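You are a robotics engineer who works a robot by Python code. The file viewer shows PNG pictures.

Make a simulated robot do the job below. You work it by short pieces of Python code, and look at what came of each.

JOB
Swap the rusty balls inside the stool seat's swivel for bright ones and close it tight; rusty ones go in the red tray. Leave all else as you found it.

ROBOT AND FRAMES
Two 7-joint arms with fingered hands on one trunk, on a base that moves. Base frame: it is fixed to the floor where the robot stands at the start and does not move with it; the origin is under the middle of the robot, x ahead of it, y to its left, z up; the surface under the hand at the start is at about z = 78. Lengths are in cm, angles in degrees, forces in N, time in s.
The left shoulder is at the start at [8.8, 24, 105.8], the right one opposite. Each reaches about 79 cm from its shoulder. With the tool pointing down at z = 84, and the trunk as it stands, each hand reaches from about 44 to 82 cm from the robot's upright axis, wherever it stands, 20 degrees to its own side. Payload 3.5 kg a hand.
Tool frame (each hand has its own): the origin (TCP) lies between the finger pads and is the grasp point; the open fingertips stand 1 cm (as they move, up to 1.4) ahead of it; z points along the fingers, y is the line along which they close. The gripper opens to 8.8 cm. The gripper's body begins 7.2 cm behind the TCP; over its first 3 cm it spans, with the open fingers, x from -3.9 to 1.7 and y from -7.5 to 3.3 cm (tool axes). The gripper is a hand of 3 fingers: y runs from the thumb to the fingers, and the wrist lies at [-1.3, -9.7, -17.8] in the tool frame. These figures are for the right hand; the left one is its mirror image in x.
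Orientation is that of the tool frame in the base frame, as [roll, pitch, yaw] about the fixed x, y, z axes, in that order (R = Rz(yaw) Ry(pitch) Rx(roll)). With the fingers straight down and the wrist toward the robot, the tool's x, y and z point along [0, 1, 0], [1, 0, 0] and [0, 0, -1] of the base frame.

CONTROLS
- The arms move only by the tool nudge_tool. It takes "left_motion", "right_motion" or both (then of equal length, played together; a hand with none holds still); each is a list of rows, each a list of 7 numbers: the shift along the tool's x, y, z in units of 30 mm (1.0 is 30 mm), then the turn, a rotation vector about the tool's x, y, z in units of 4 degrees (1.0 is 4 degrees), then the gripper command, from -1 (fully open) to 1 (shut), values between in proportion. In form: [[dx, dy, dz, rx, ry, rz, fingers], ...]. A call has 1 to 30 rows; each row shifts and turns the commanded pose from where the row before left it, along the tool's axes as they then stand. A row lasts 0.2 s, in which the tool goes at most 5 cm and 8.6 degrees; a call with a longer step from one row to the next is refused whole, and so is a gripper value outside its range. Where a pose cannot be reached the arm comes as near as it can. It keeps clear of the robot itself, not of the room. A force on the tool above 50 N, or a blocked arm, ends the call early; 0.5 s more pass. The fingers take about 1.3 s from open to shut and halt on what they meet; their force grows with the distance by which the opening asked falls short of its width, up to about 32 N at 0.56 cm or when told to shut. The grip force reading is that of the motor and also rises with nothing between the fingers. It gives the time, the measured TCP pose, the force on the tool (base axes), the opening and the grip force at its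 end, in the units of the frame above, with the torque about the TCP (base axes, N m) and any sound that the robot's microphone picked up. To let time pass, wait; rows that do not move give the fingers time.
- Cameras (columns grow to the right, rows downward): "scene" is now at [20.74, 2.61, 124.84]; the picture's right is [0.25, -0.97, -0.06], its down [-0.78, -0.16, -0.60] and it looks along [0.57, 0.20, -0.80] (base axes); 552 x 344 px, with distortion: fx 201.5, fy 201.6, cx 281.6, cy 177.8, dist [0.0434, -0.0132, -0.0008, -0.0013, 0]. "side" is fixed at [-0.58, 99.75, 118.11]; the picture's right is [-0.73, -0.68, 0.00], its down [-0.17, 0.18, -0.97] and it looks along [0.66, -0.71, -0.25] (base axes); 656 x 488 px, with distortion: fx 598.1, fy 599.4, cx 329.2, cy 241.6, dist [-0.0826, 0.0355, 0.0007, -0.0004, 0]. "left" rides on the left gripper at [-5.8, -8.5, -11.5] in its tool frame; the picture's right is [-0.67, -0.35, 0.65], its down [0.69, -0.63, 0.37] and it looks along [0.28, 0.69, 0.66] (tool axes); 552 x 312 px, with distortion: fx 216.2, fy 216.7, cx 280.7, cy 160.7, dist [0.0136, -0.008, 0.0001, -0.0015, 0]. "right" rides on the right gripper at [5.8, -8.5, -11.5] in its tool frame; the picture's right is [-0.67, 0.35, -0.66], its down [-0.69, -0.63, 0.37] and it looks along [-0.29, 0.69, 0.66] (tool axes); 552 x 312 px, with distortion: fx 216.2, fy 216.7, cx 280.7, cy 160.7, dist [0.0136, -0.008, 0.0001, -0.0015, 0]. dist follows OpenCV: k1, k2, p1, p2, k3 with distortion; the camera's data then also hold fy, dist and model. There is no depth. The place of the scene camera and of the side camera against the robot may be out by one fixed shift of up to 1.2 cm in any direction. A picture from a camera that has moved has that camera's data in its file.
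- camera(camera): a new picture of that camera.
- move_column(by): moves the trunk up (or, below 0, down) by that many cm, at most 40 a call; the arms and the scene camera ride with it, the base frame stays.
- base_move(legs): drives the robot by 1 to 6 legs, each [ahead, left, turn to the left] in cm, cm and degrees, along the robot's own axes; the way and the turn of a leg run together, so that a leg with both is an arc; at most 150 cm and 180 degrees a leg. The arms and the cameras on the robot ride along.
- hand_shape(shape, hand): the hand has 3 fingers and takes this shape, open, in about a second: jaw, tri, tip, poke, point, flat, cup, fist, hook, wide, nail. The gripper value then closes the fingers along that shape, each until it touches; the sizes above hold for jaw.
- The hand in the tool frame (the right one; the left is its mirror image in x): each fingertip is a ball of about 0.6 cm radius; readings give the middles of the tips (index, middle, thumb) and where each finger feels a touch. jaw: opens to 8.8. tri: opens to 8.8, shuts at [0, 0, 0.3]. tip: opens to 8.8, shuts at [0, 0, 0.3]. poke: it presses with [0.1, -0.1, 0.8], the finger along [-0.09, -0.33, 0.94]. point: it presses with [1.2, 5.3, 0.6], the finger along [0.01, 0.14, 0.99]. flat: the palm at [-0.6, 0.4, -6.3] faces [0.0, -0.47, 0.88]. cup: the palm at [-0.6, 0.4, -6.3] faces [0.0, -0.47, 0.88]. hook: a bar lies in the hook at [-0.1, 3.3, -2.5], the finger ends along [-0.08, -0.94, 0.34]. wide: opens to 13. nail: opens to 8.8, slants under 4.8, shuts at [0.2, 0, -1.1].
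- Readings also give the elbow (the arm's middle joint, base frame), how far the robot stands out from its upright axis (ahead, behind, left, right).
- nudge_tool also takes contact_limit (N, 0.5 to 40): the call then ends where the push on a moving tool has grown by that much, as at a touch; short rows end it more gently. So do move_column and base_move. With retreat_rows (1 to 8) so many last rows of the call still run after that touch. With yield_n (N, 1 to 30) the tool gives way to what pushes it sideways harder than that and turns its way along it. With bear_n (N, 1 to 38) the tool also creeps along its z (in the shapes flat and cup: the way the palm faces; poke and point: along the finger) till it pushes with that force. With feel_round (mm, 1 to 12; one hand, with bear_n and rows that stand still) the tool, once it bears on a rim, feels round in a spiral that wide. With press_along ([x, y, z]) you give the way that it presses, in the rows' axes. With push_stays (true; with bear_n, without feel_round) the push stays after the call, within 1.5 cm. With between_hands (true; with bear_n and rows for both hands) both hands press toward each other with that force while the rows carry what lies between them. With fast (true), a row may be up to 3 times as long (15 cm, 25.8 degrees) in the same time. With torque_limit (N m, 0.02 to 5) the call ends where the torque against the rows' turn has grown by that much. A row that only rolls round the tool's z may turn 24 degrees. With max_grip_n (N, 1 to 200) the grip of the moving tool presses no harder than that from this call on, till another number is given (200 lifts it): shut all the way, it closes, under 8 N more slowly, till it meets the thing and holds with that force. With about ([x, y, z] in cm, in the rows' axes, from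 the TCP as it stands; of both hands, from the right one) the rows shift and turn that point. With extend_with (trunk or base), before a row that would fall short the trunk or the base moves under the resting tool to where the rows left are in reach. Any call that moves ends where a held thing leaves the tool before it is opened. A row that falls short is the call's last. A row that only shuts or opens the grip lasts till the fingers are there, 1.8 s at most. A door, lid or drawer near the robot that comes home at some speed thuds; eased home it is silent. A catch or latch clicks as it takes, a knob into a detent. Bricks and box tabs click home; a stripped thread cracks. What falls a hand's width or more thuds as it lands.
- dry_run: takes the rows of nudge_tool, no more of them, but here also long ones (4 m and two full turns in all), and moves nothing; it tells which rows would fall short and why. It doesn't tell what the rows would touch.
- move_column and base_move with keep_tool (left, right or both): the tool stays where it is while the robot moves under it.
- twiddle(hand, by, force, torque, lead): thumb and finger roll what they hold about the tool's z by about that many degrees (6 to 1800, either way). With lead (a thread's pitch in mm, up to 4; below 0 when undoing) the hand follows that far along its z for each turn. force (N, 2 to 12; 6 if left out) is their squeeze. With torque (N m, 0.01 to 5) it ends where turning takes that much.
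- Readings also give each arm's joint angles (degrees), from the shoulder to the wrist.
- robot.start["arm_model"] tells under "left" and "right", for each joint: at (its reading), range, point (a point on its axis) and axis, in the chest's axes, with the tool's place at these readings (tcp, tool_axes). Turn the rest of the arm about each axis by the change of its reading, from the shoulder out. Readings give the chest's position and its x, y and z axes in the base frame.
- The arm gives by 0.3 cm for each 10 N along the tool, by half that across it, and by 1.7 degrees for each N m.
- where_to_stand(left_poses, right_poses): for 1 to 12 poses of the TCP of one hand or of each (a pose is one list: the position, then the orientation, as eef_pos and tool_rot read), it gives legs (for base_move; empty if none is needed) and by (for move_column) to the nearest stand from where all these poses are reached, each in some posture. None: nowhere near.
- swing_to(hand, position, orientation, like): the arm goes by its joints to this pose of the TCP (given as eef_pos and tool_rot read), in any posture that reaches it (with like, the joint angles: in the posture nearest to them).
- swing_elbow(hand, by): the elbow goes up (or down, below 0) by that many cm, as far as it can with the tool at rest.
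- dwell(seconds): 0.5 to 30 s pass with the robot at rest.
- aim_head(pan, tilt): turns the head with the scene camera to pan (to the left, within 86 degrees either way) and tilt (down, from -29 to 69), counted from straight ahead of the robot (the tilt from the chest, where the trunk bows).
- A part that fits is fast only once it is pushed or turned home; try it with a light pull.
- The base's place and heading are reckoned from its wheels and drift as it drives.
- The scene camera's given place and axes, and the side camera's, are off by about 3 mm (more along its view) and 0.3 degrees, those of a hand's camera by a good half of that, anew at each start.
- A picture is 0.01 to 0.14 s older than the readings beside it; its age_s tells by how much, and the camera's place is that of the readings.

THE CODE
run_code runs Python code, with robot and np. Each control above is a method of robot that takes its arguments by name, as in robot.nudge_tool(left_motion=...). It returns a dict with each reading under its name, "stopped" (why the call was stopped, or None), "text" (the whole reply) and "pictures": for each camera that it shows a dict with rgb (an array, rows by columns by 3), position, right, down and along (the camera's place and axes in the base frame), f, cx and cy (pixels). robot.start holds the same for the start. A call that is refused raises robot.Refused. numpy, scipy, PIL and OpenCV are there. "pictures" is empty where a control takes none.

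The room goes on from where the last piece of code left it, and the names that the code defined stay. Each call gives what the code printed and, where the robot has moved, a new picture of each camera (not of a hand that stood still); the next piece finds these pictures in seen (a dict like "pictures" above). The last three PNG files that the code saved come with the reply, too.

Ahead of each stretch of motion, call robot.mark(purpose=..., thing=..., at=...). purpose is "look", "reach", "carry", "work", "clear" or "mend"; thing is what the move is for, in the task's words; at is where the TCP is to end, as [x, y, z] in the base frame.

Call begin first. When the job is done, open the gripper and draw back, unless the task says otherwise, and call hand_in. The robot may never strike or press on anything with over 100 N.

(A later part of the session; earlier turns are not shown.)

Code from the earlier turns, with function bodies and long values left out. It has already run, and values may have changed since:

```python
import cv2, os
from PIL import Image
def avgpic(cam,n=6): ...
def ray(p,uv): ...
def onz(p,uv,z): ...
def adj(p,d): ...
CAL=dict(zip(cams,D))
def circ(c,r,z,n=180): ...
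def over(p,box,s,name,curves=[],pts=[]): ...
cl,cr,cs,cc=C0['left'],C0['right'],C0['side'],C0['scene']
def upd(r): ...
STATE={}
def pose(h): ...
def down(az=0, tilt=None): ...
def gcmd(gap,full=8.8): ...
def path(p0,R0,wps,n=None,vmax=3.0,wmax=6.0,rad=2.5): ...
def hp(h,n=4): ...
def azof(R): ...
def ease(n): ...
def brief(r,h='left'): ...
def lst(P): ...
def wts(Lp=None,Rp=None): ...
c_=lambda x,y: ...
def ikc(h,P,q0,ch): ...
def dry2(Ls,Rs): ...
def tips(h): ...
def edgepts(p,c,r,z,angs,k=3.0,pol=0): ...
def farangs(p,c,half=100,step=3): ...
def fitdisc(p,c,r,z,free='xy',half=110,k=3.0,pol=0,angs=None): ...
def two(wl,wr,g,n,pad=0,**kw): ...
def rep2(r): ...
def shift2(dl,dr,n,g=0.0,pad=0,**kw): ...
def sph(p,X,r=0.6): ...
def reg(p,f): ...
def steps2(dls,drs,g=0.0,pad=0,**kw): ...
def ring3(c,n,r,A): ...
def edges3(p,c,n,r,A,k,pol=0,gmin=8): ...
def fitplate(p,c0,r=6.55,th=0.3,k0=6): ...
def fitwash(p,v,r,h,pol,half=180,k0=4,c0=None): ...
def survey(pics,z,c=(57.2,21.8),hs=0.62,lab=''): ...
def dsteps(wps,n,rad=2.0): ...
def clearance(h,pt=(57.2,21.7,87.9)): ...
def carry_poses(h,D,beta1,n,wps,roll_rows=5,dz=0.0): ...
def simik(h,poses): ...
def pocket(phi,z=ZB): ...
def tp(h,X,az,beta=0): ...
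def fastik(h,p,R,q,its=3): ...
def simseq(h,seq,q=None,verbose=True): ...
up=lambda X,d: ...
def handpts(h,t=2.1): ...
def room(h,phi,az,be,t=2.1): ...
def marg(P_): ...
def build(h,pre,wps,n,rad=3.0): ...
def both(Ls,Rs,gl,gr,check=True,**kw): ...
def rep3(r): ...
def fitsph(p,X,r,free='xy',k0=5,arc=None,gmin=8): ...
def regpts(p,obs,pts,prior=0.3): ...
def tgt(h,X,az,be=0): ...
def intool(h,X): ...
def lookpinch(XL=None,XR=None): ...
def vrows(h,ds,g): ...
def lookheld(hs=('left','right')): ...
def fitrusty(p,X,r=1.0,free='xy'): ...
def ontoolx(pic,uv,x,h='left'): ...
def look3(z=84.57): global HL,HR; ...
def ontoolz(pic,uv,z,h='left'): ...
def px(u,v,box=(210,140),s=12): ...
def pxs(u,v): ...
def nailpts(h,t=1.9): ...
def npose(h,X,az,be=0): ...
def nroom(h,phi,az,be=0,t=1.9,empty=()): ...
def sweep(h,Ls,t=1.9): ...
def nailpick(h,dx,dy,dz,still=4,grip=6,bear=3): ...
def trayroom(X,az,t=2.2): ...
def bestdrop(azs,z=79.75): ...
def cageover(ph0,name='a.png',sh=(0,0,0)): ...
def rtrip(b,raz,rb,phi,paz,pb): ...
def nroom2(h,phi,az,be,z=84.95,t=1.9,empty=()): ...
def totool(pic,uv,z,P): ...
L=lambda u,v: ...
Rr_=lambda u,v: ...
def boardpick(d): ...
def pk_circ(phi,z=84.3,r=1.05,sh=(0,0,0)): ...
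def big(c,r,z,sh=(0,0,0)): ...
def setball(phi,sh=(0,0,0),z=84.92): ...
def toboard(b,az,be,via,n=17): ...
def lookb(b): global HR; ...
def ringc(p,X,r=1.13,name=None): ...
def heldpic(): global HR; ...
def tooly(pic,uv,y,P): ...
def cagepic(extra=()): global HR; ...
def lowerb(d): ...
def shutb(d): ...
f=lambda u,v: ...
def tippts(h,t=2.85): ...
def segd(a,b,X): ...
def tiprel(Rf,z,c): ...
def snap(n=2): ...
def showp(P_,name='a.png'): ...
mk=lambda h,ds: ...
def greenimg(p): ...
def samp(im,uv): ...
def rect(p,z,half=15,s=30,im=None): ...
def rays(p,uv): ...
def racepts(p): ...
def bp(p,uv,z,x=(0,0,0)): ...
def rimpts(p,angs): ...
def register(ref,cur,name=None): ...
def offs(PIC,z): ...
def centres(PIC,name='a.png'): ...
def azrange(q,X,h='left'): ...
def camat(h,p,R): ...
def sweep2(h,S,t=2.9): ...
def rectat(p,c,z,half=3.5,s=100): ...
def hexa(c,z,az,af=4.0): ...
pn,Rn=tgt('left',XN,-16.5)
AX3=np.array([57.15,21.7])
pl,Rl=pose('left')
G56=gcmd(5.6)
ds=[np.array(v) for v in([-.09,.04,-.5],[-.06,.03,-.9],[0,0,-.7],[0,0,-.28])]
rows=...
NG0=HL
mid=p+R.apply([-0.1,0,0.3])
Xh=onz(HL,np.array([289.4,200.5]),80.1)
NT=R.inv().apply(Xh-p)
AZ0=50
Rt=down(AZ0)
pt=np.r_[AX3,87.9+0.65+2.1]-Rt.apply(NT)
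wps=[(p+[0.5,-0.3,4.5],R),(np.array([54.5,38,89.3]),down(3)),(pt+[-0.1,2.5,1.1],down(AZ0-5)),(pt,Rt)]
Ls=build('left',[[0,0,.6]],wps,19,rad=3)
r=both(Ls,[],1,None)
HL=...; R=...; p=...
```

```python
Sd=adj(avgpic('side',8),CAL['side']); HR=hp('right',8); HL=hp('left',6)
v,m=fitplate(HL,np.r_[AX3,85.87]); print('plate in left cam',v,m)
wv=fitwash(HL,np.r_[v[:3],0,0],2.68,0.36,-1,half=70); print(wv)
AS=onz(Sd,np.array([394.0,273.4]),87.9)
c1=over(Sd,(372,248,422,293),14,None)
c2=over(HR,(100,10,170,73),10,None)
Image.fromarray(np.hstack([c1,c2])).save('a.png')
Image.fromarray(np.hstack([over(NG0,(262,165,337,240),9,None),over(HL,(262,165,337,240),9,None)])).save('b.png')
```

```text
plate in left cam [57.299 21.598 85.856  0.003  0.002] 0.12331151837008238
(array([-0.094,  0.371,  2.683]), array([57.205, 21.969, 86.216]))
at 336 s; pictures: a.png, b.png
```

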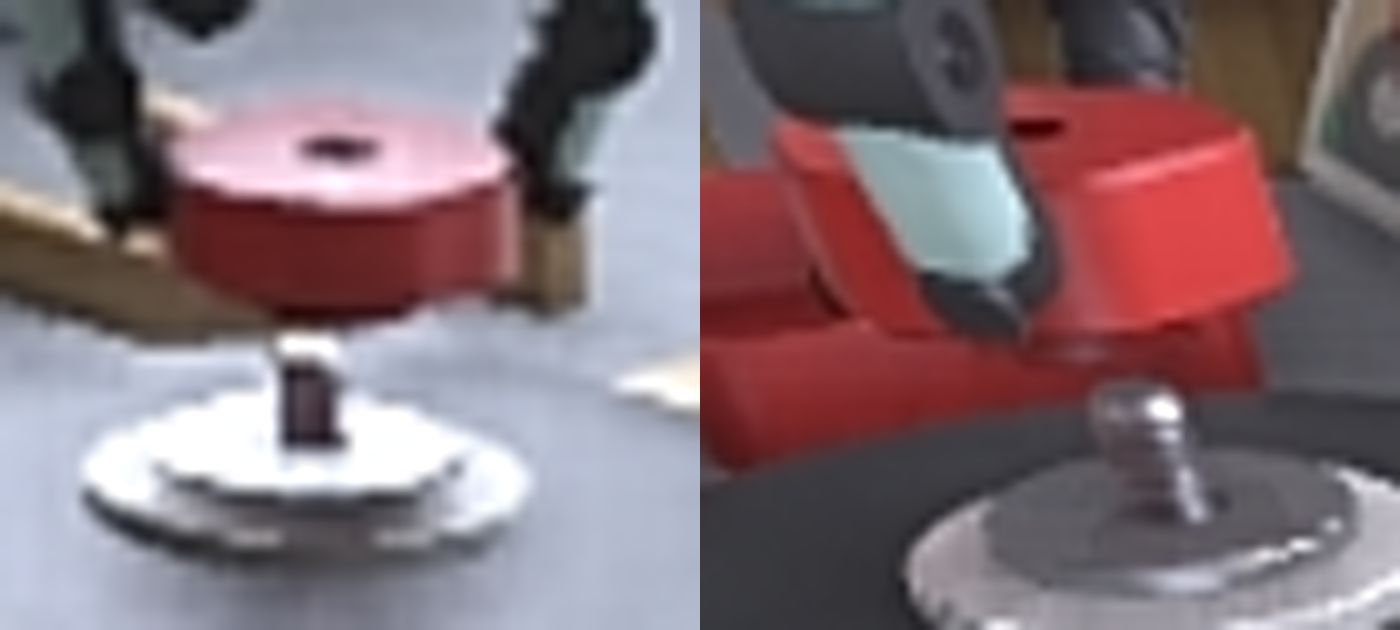

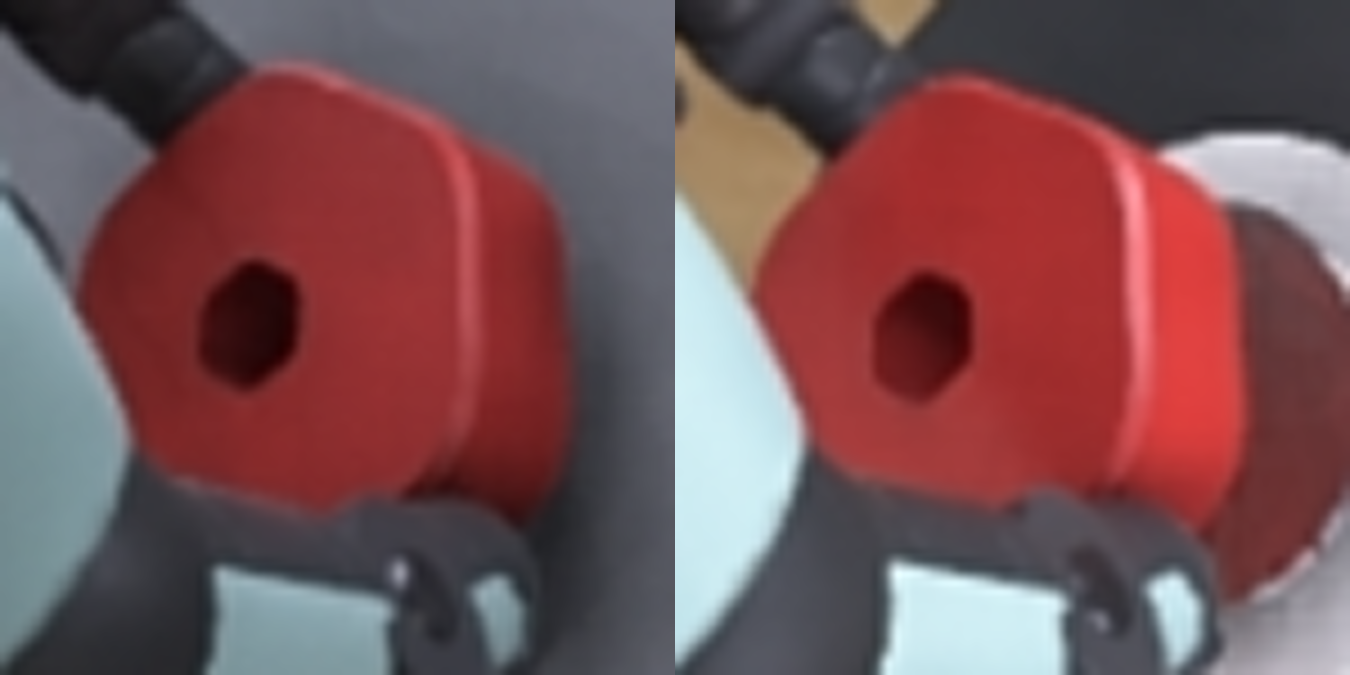

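```python
def lateral(p,uv_stud,zs,uv_nut):
    S=onz(p,np.array(uv_stud),zs); h=S[:2]-p['position'][:2]; D=np.linalg.norm(h); h/=D; n=np.array([h[1],-h[0]])
    d=ray(p,np.array(uv_nut)); X=p['position']+d*D/(d[:2]@h); return n,float((X[:2]-S[:2])@n),X[2],S
f1=lambda u,v:(372+(u+.5)/14-.5,248+(v+.5)/14-.5); f2=lambda u,v:(100+(u+.5)/10-.5,10+(v+.5)/10-.5)
a=lateral(Sd,f1(308,345),87.9,f1(338,148)); b=lateral(HR,f2(437,390),87.9,f2(312,127)); print(a,b,sep='\n')
print('offset',np.linalg.solve(np.array([a[0],b[0]]),[a[1],b[1]]))
uvh=np.array([262+(923-675+.5)/9-.5,165+(337+.5)/9-.5])
Dh=np.linalg.norm(onz(NG0,np.array([262+(248.5)/9-.5,165+(324.5)/9-.5]),80.1)-NG0['position']); Xh=HL['position']+ray(HL,uvh)/np.linalg.norm(ray(HL,uvh))*(Dh-0.05); print(Xh,'rel plate',Xh-v[:3])
over(HL,(270,130,430,312),6,'a.png',[circ(v,2.68,86.25),circ(v,2.68,85.87),circ(v,1.87,86.55),circ(v,6.55,v[2])])
```

```text
(array([-0.805, -0.593]), 0.29429288709672846, np.float64(90.37030382477981), array([56.993, 21.673, 87.9  ]))
(array([ 0.939, -0.344]), -0.3104655147421252, np.float64(90.33927225007155), array([57.162, 21.437, 87.9  ]))
offset [-0.342 -0.032]
[56.998 21.397 90.513] rel plate [-0.301 -0.201  4.656]
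at 336 s; pictures: a.png
```

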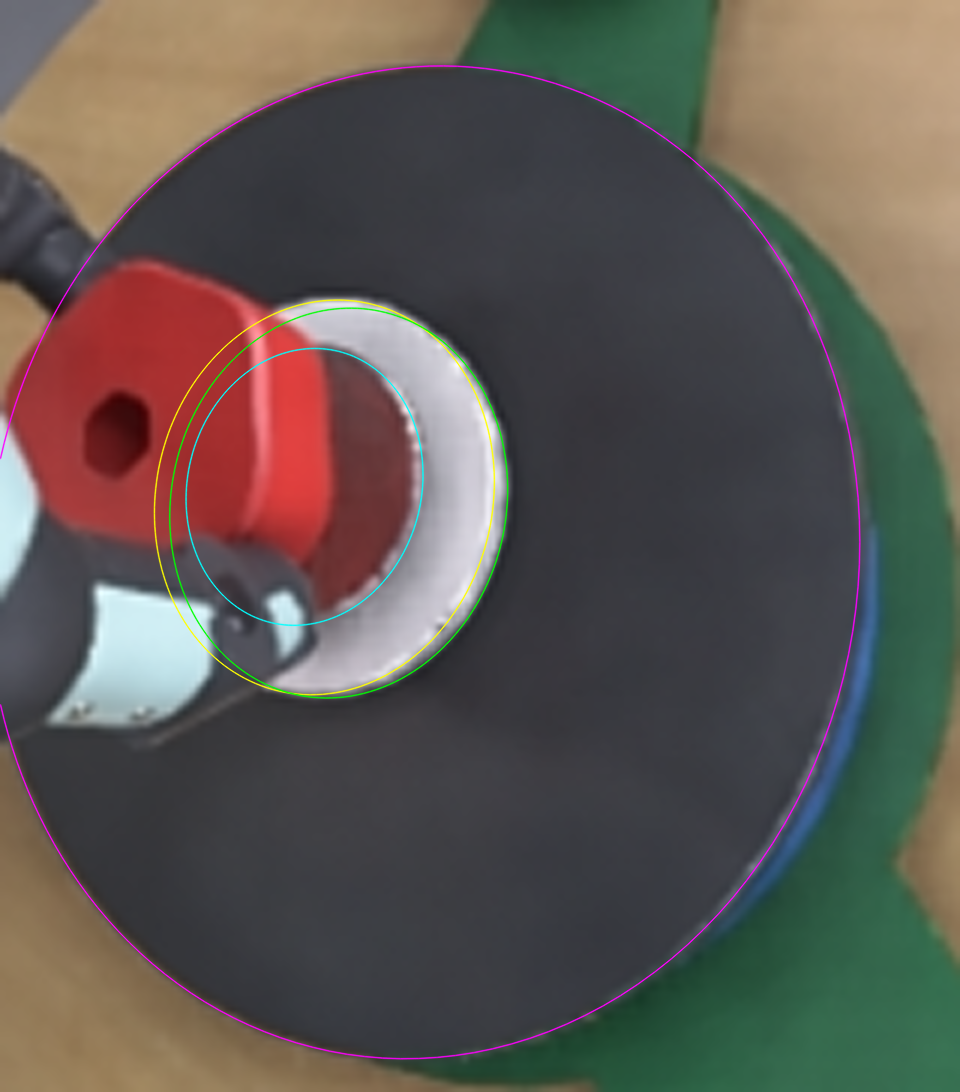

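```python
p,R=pose('left')
rows=[[float(x) for x in np.r_[R.inv().apply(d)/3,0,0,0,1]] for d in(np.array([.18,.03,-.03]),np.array([.1,.01,-.07]))]
r=upd(robot.nudge_tool(left_motion=rows)); rep3(r)
def two(name='a.png'):
    global Sd,HR
    Sd=adj(avgpic('side',5),CAL['side']); HR=hp('right',5)
    S1=onz(Sd,np.array(f1(308,345)),87.9); S2=onz(HR,np.array(f2(437,390)),87.9)
    c1=over(Sd,(372,248,422,293),14,None,[np.array([S1+[0,0,-2],S1+[0,0,3.5]])]); c2=over(HR,(100,10,170,73),10,None,[np.array([S2+[0,0,-2],S2+[0,0,3.5]])])
    Image.fromarray(np.hstack([c1,c2])).save(name)
two()
```

```text
t 336.5 None
  left [57.5, 21.77, 89.94] az 50 F [-0.7, -0.2, -0.3] gap 3.6 grip 12.1 tips [[-0.05, 2.26, 0.35], [-0.02, -2.52, 0.19]] touch [[-0.03, 2.01, 0.25], None, [0.06, -2.22, 0.23]]
  right [54.12, -0.06, 83.71] az 20 F [-0.2, 1.4, -0.1] gap 4.4 grip 0.0 tips [[-0.04, 2.78, 0.36], [0.1, -3.0, 0.28]] touch None
at 337 s; pictures: scene, side, a.png
```

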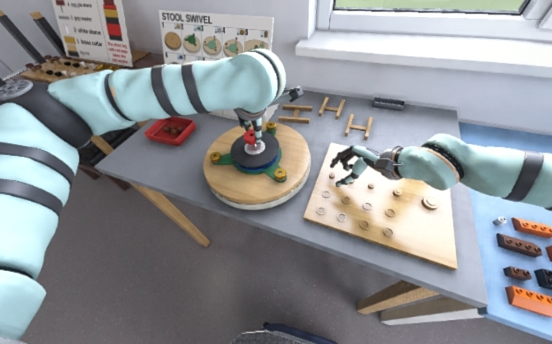

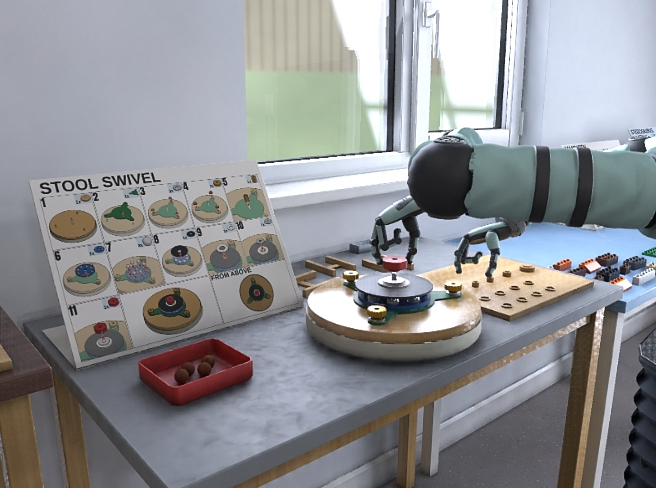

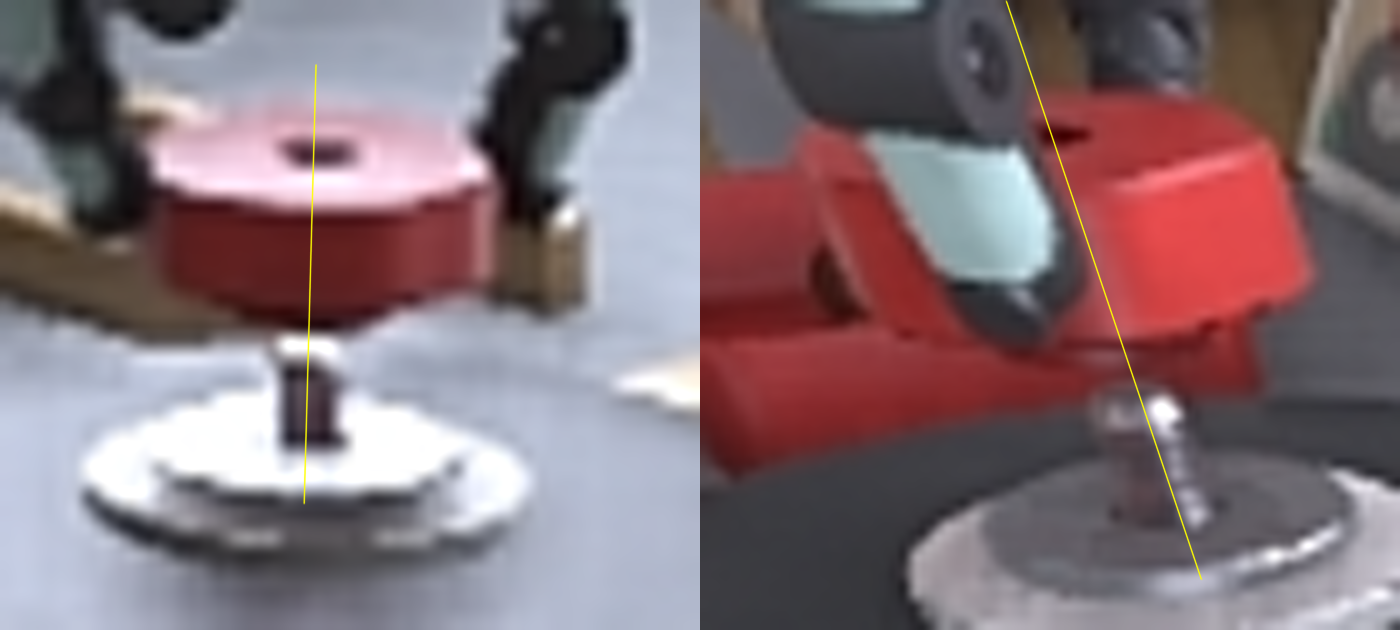

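```python
p,R=pose('left')
r=upd(robot.nudge_tool(left_motion=[[float(x) for x in np.r_[R.inv().apply([.07,-.02,-.1])/3,0,0,0,1]]]))
robot.mark(purpose='work',thing='red nut of the swivel',at=[57.4,21.75,88.7])
r=upd(robot.nudge_tool(left_motion=[[0,0,0,0,0,0,1]]*7,bear_n=3)); rep3(r); print(r['left_ft_torque'])
two()
def nutz():
    global Sd
    Sd=adj(avgpic('side',3),CAL['side']); im=Sd['rgb'].astype(np.float32)
    x0,x1,y0,y1=389,400,254,274; w=im[y0:y1,x0:x1]; g=cv2.GaussianBlur(w.mean(2),(0,0),0.6)
    return g
```

```text
t 338.5 None
  left [57.46, 21.85, 89.3] az 50 F [0.09, -0.14, -0.39] gap 3.6 grip 11.8 tips [[-0.05, 2.26, 0.35], [-0.02, -2.52, 0.19]] touch [[-0.05, 2.03, 0.33], None, [0.12, -2.22, 0.19]]
  right [54.13, -0.06, 83.69] az 20 F [-0.05, -0.27, -0.12] gap 4.4 grip 0.0 tips [[-0.04, 2.78, 0.36], [0.1, -3.0, 0.28]] touch None
[0.0, 0.0, 0.01]
at 339 s; pictures: scene, left, side, a.png
```

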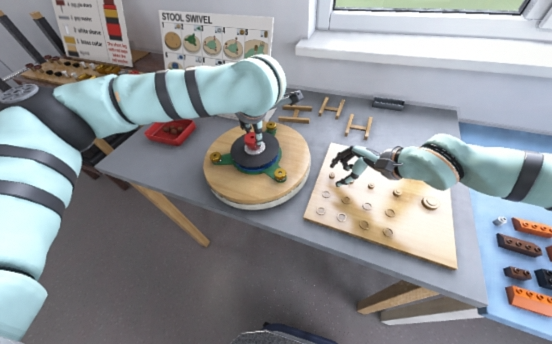

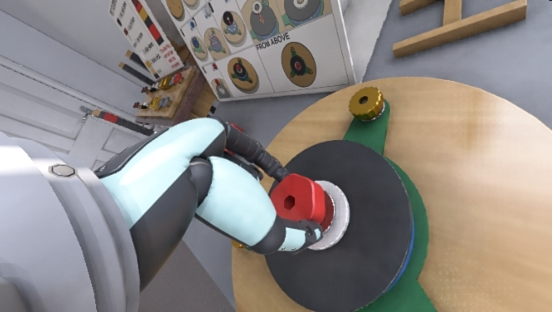

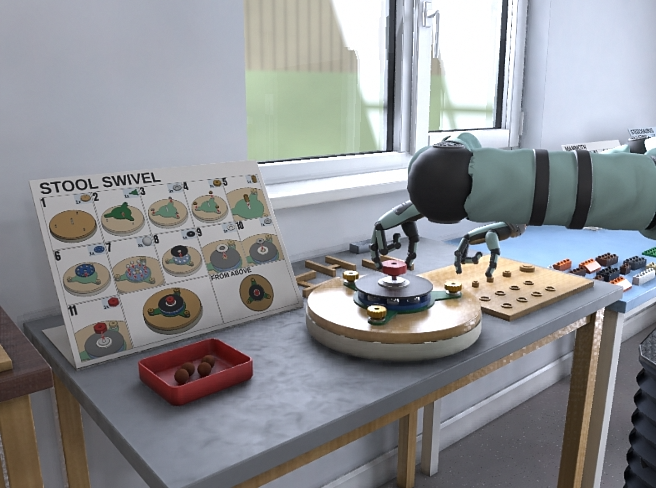

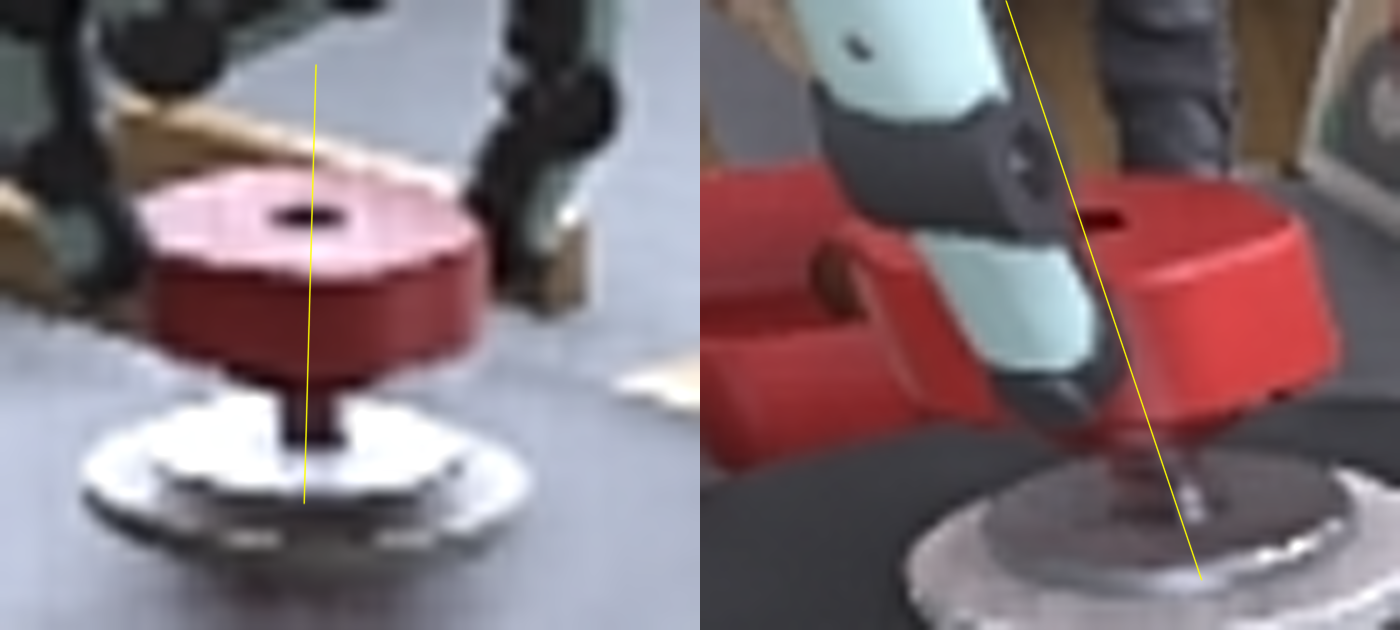

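```python
r=upd(robot.nudge_tool(left_motion=[[0,0,.05,0,0,0,1]]*2+[[0,0,0,0,0,0,1]]*5,bear_n=3)); rep3(r); print(r['left_ft_torque'])
def nuttop():
    """height of the nut's top from the dark hole in the side picture"""
    global Sd
    Sd=adj(avgpic('side',3),CAL['side']); im=Sd['rgb'].astype(np.float32).mean(2)
    col=im[252:276,392:397].mean(1); col=np.interp(np.arange(0,23,.1),np.arange(24),col)
    c=[(col[i-18]+col[i+18])/2-col[i] for i in range(18,len(col)-18)]; j=int(np.argmax(np.minimum(np.array([col[i-18]-col[i] for i in range(18,len(col)-18)]),np.array([col[i+18]-col[i] for i in range(18,len(col)-18)]))))+18
    w=np.clip(min(col[j-18],col[j+18])-col[j-18:j+19],0,None); v=252+(np.arange(j-18,j+19)@w/w.sum())/10
    return v
im0=robot.start['pictures']['side']['rgb'].astype(np.float32).mean(2)
def holev(im):
    col=im[252:278,392:397].mean(1); col=np.interp(np.arange(0,25,.1),np.arange(26),col); I=np.arange(18,len(col)-18)
    j=I[np.argmax(np.minimum(col[I-18]-col[I],col[I+18]-col[I])*(col[I-18]>100))]
    w=np.clip(min(col[j-18],col[j+18])-col[j-18:j+19],0,None); return 252+(np.arange(j-18,j+19)@w/w.sum())/10
V0=holev(cs['rgb'].astype(np.float32).mean(2)); print(V0,holev(im0))
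def nuttop():
    global Sd
    Sd=adj(avgpic('side',3),CAL['side']); return round(float((V0-holev(Sd['rgb'].astype(np.float32).mean(2)))/5.71),2)
print('above tight',nuttop()); two()
```

```text
t 340.1 None
  left [57.35, 21.68, 88.81] az 50 F [0.48, 0.06, 3.18] gap 3.63 grip 12.1 tips [[-0.05, 2.26, 0.35], [-0.02, -2.52, 0.19]] touch [[-0.01, 2.08, 0.38], None, [0.04, -2.15, 0.2]]
  right [54.11, -0.07, 83.69] az 20 F [0.04, 0.03, -0.15] gap 4.4 grip 0.1 tips [[-0.04, 2.78, 0.36], [0.1, -3.0, 0.28]] touch None
[0.01, -0.02, 0.01]
268.3139524752797 268.31243772229755
above tight 0.61
at 340 s; pictures: scene, left, side, a.png
```

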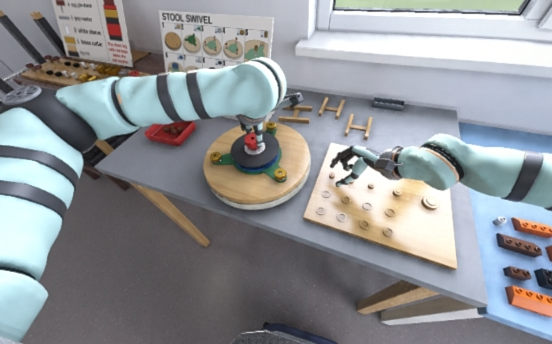

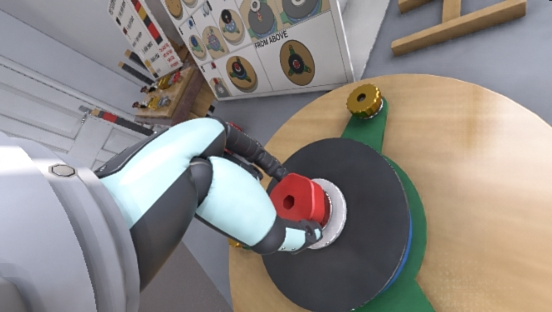

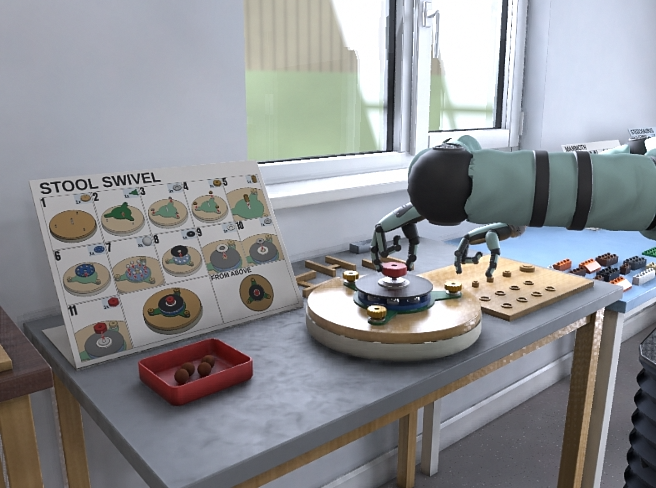

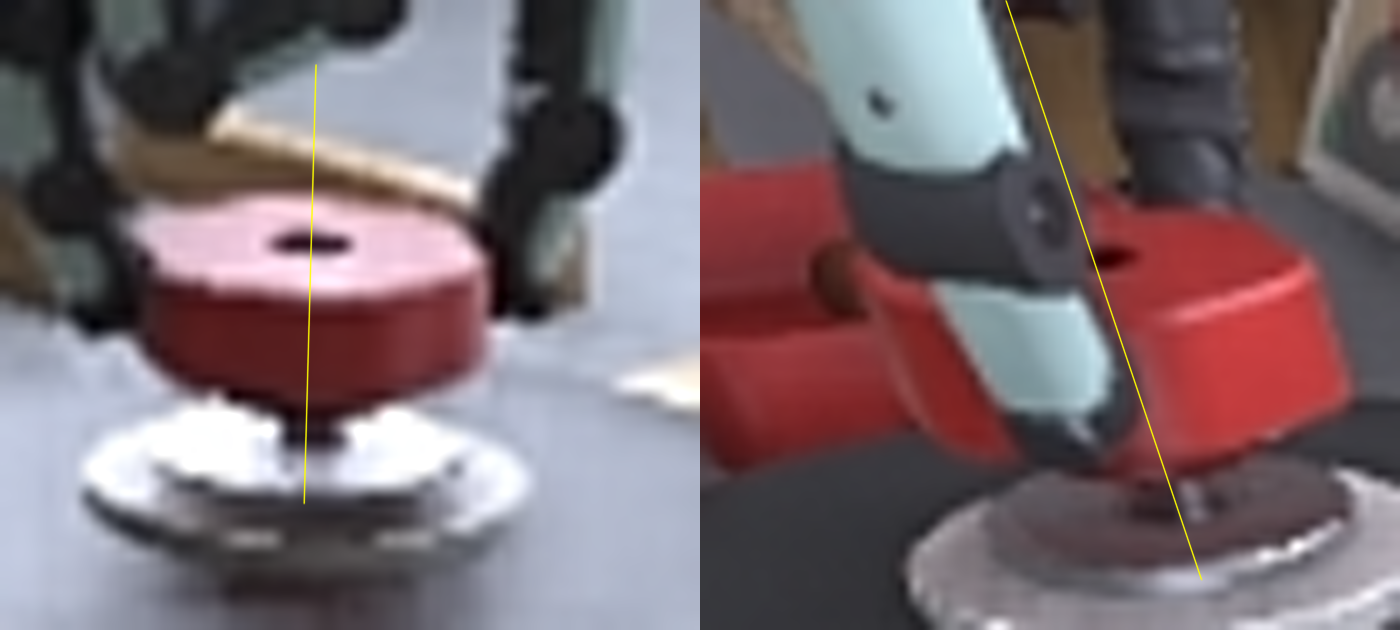

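```python
def roll(deg,g,step):
    n=max(2,int(np.ceil(abs(deg)/step+1.8))); u=np.r_[0,ease(n)]
    return [[0,0,0,0,0,float(deg*(u[i+1]-u[i])/4),g] for i in range(n)]
rows=roll(180,1,15); print([round(w[5]*4,1) for w in rows])
t=robot.dry_run(left_motion=rows)['text']; print(t[:200])
if t.startswith('every row'):
    r=upd(robot.nudge_tool(left_motion=rows+[[0,0,0,0,0,0,1]]*2,bear_n=3,torque_limit=0.3)); brief(r); print(r['left_joint angles'])
    print('above tight',nuttop()); two()
```

```text
[5.2, 11.1, 14.8, 14.8, 14.8, 14.8, 14.8, 14.8, 14.8, 14.8, 14.8, 14.8, 11.1, 5.2]
every row is in reach
left fingertips at the last pose, as now bent (base frame): [[56.0, 20.0, 88.4], [58.1, 21.5, 93.7], [59.1, 23.7, 88.5]]
t 343.6 None [57.23 22.07 88.77] az -129.5 [179.6, -0.1] F [-9.7, 3.7, 3.1] T [-0.05, 0.05, 0.03] gap 3.69 grip 12.1 tips [-0.04, 2.58, 0.41] [-0.23, -2.37, 0.28] [('left_mean force', [-10.46, 4.1, 3.5])]
[82.3, 49.2, -46.9, 59.8, 162.3, -136.3, -45.4]
above tight 0.51
at 344 s; pictures: scene, left, side, a.png
```

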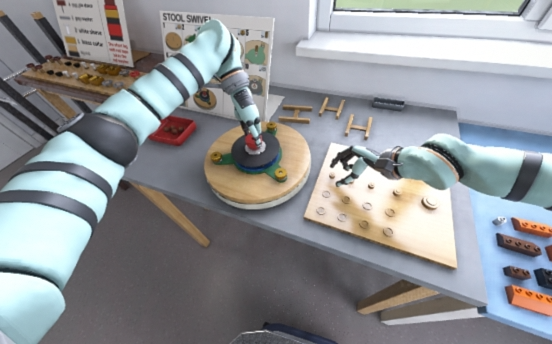

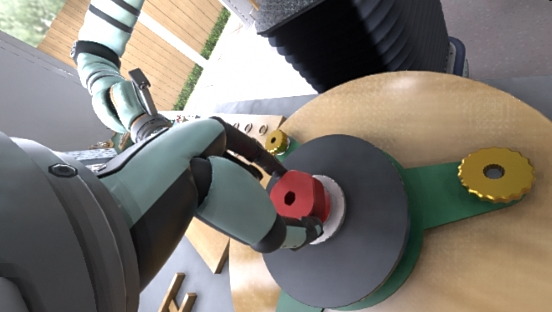

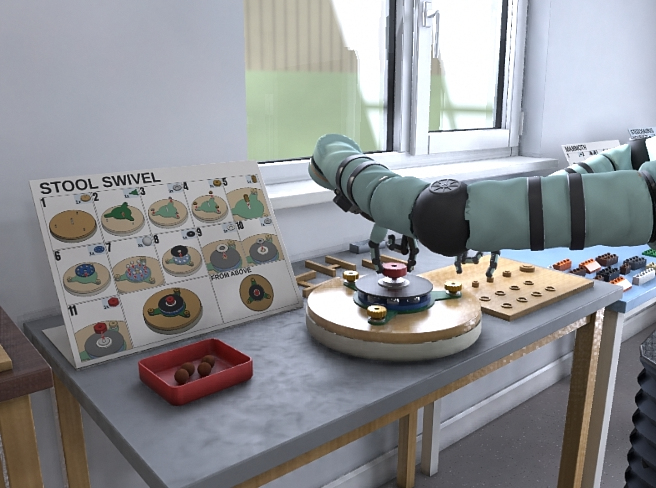

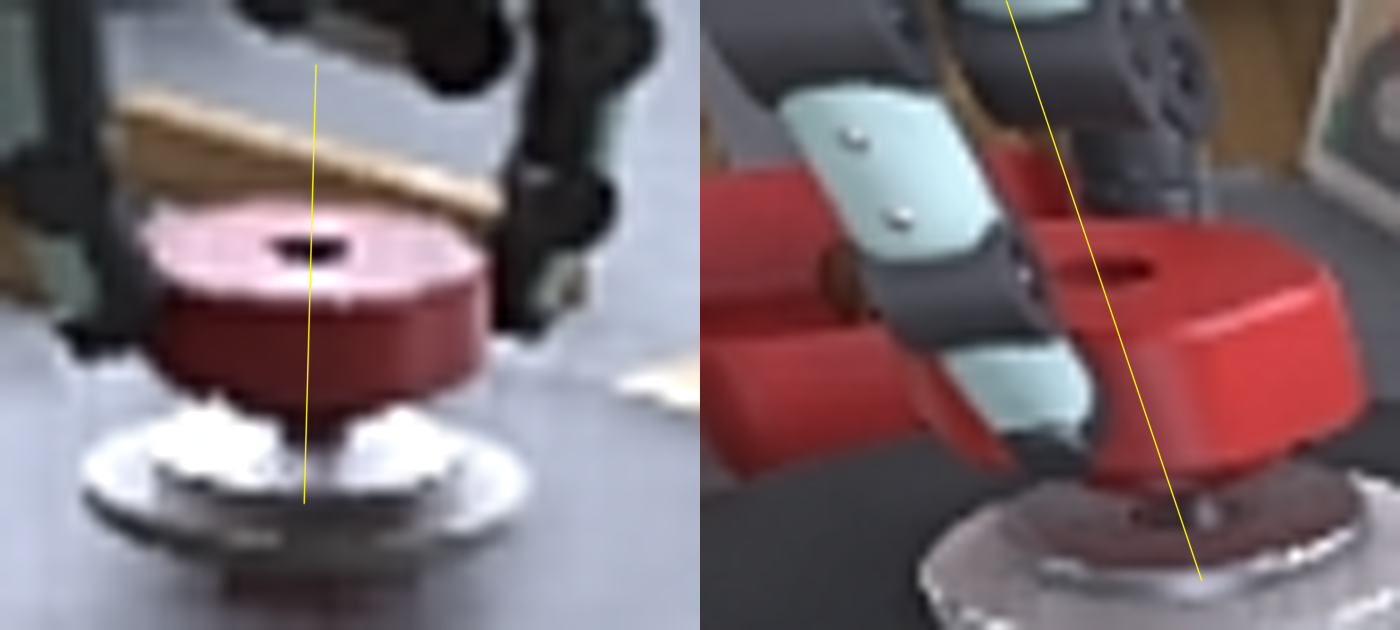

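```python
G56=gcmd(5.6)
def windback(shift,deg=180):
    p,R=pose('left'); rows=roll(-deg,G56,21)
    rows[0][:3]=[float(x) for x in R.inv().apply(np.array(shift,float))/3]
    assert abs(rows[0][5]*4)<8.4
    return upd(robot.nudge_tool(left_motion=[[0,0,0,0,0,0,G56]]+rows))
def stroke(deg=180,step=15,lim=0.25,grip=12):
    return upd(robot.nudge_tool(left_motion=[[0,0,0,0,0,0,1]]+roll(deg,1,step)+[[0,0,0,0,0,0,1]]*2,max_grip_n=grip,torque_limit=lim))
r=windback([-0.12,0.05,0.0]); brief(r); print('above tight',nuttop())
HL=hp('left',3); p,R=pose('left'); over(HL,(240,150,350,260),8,'b.png',[hexa(p,89.07,azof(R)),circ(p,.52,89.07)])
r=stroke(); brief(r); print('above tight',nuttop()); two()
```

```text
t 347.9 None [57.5  21.92 88.75] az 50.3 [179.9, 0.2] F [-0.2, 0.9, -0.4] T [-0.02, 0.0, 0.02] gap 5.73 grip 0.1 tips [-0.07, 3.44, 0.41] [-0.05, -3.55, 0.24] []
above tight 0.51
t 352.4 None [57.31 21.9  88.57] az -129.8 [179.9, 0.1] F [-8.1, 1.8, -0.3] T [-0.01, 0.01, 0.03] gap 3.74 grip 11.7 tips [-0.1, 2.54, 0.26] [-0.29, -2.38, 0.16] [('left_mean force', [-7.96, 2.37, 0.65])]
above tight 0.44
at 352 s; pictures: scene, side, b.png, a.png
```

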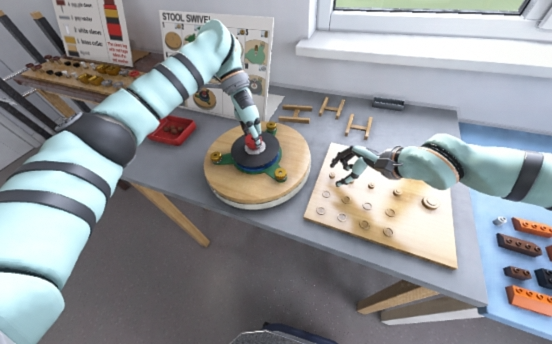

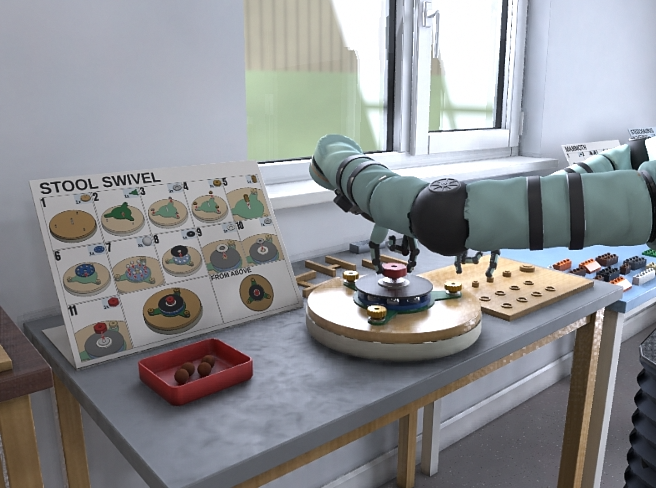

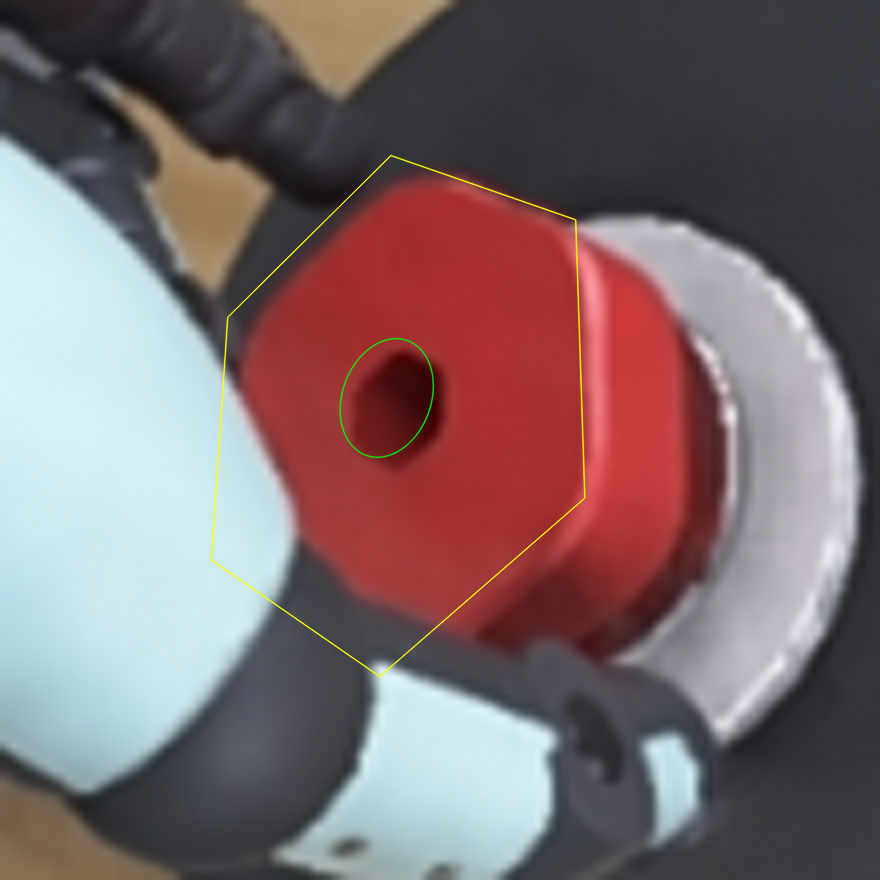

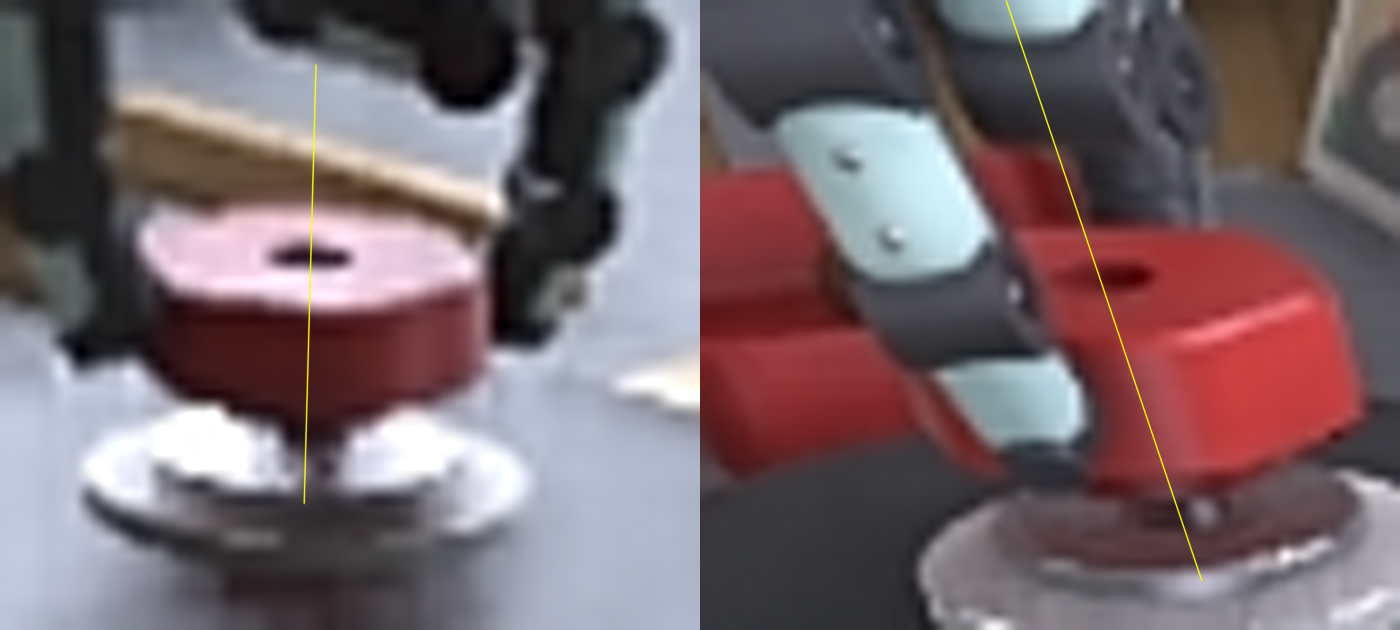

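```python
def cycle(shift):
    r=windback(shift); 
    if r['stopped']: brief(r); return r
    r=stroke(); brief(r); print('   above tight',nuttop()); return r
r=cycle([-0.17,0.04,-0.06])
F=np.array(r['left_mean force']) if 'left_mean force' in r else None
if not r['stopped'] and np.linalg.norm(F[:2])<9:
    r=cycle([F[0]*0.02,F[1]*0.02,-0.06])
two()
```

```text
t 361.6 None [57.2  21.81 88.55] az -129.7 [179.9, -0.1] F [0.4, -1.4, -0.1] T [-0.04, 0.01, 0.03] gap 3.59 grip 5.5 tips [-0.02, 2.45, 0.37] [-0.05, -2.65, 0.17] [('left_mean force', [1.14, -1.35, 0.33])]
   above tight 0.34
t 370.0 None [57.17 21.86 88.5 ] az -129.5 [179.8, 0.0] F [1.6, 1.3, -0.1] T [0.01, -0.02, 0.07] gap 3.56 grip 11.9 tips [0.06, 2.4, 0.33] [0.08, -2.44, 0.13] [('left_mean force', [1.14, 0.25, -0.09])]
   above tight 0.29
at 370 s; pictures: scene, side, a.png
```

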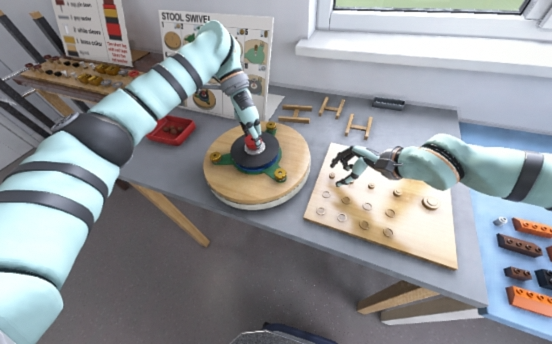

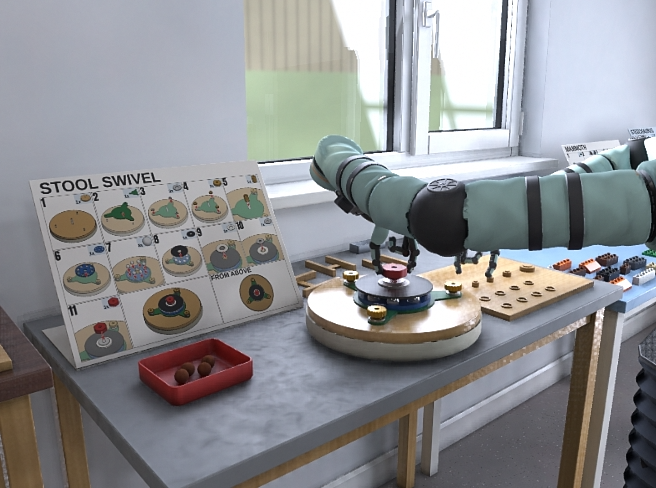

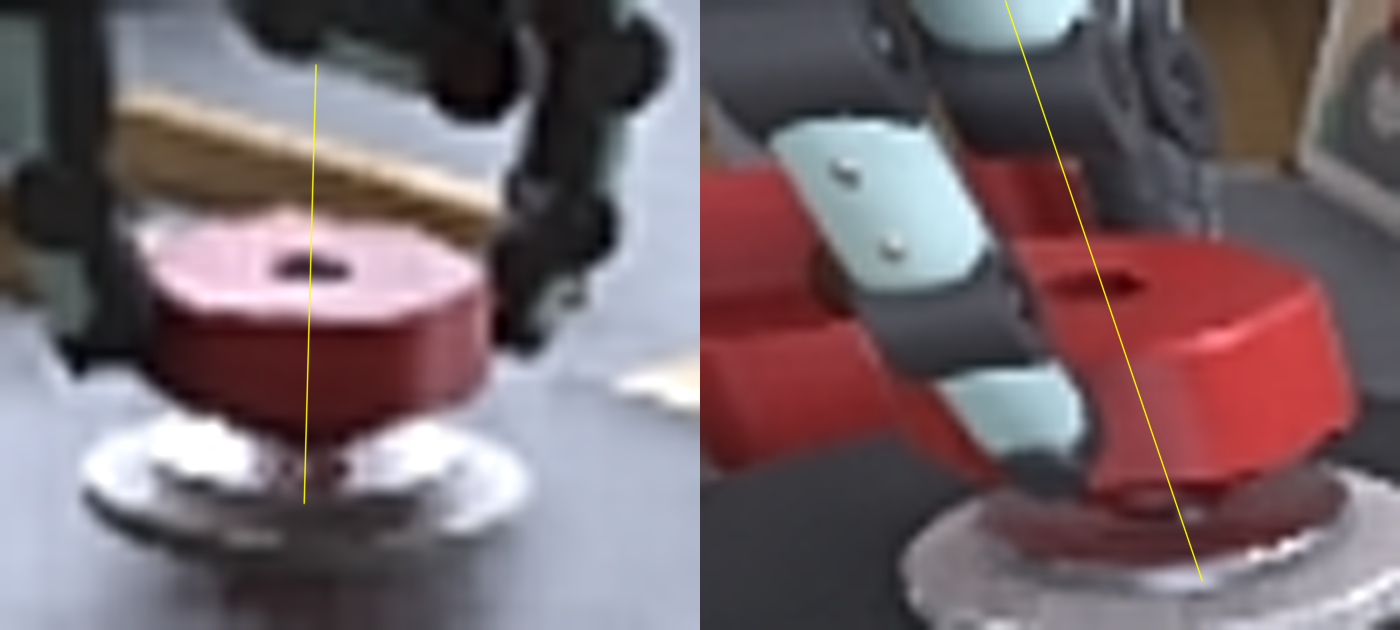

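```python
for i in range(3):
    r=cycle([0,0,-0.075])
    if r['stopped'] or abs(r['left_ft_torque'][2])>0.15: break
two()
```

```text
t 378.4 None [57.12 21.81 88.36] az -129.6 [179.7, -0.1] F [2.2, 0.4, 0.0] T [0.0, 0.0, 0.04] gap 3.4 grip 12.3 tips [0.11, 2.35, 0.3] [0.02, -2.49, 0.18] [('left_mean force', [2.06, 0.69, 0.21])]
   above tight 0.2
t 387.2 None [57.12 21.93 88.3 ] az -129.1 [179.9, 0.2] F [0.7, -0.3, 0.7] T [0.01, -0.01, 0.03] gap 3.53 grip 12.1 tips [0.0, 2.37, 0.39] [-0.05, -2.56, 0.19] [('left_mean force', [0.55, -0.36, -0.07])]
   above tight 0.15
t 396.1 None [57.22 21.91 88.29] az -129.4 [180.0, -0.1] F [-0.2, -2.7, 0.2] T [-0.03, -0.01, 0.05] gap 3.54 grip 11.7 tips [0.14, 2.4, 0.38] [0.12, -2.5, 0.14] [('left_mean force', [-0.21, -2.19, 0.2])]
   above tight 0.07
at 396 s; pictures: scene, side, a.png
```

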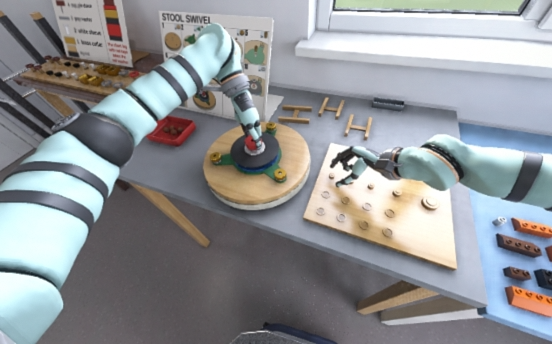

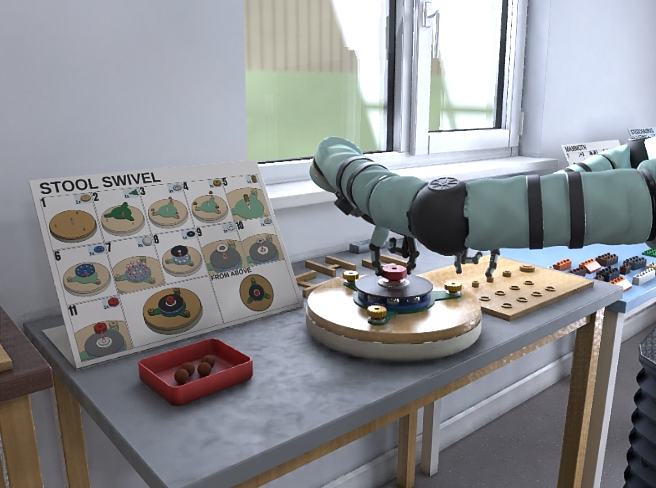

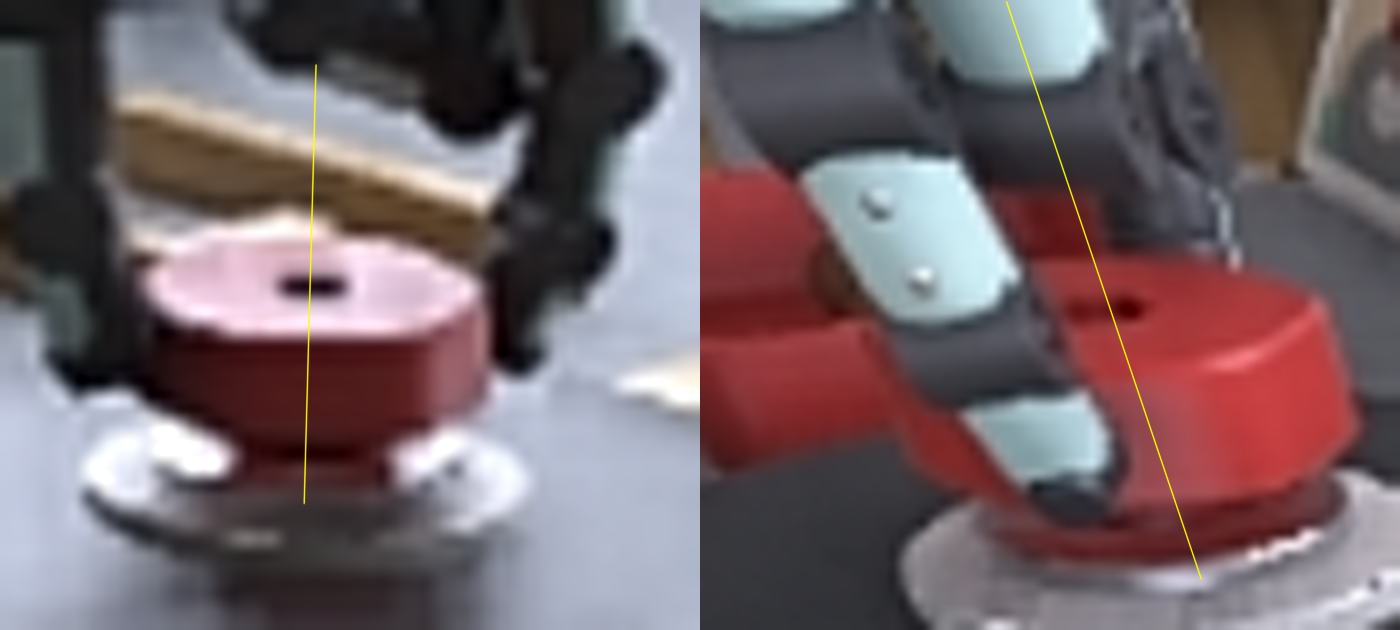

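```python
r=windback([0,-0.03,-0.1],deg=183); brief(r); print(r['left_joint angles'])
HL=hp('left',4); p,R=pose('left')
Xh=onz(HL,np.array([289.5,201.0]),88.63)
Image.fromarray(rectat(HL,Xh,88.63)).save('a.png')
```

```text
t 399.7 None [57.14 21.88 88.22] az 53.8 [179.6, 0.2] F [-0.2, -0.6, 1.4] T [0.01, 0.01, 0.03] gap 5.71 grip 0.1 tips [0.0, 3.45, 0.39] [-0.08, -3.51, 0.2] []
[94.1, 59.0, -74.6, 106.1, 107.1, -131.1, 166.3]
at 400 s; pictures: scene, left, side, a.png
```

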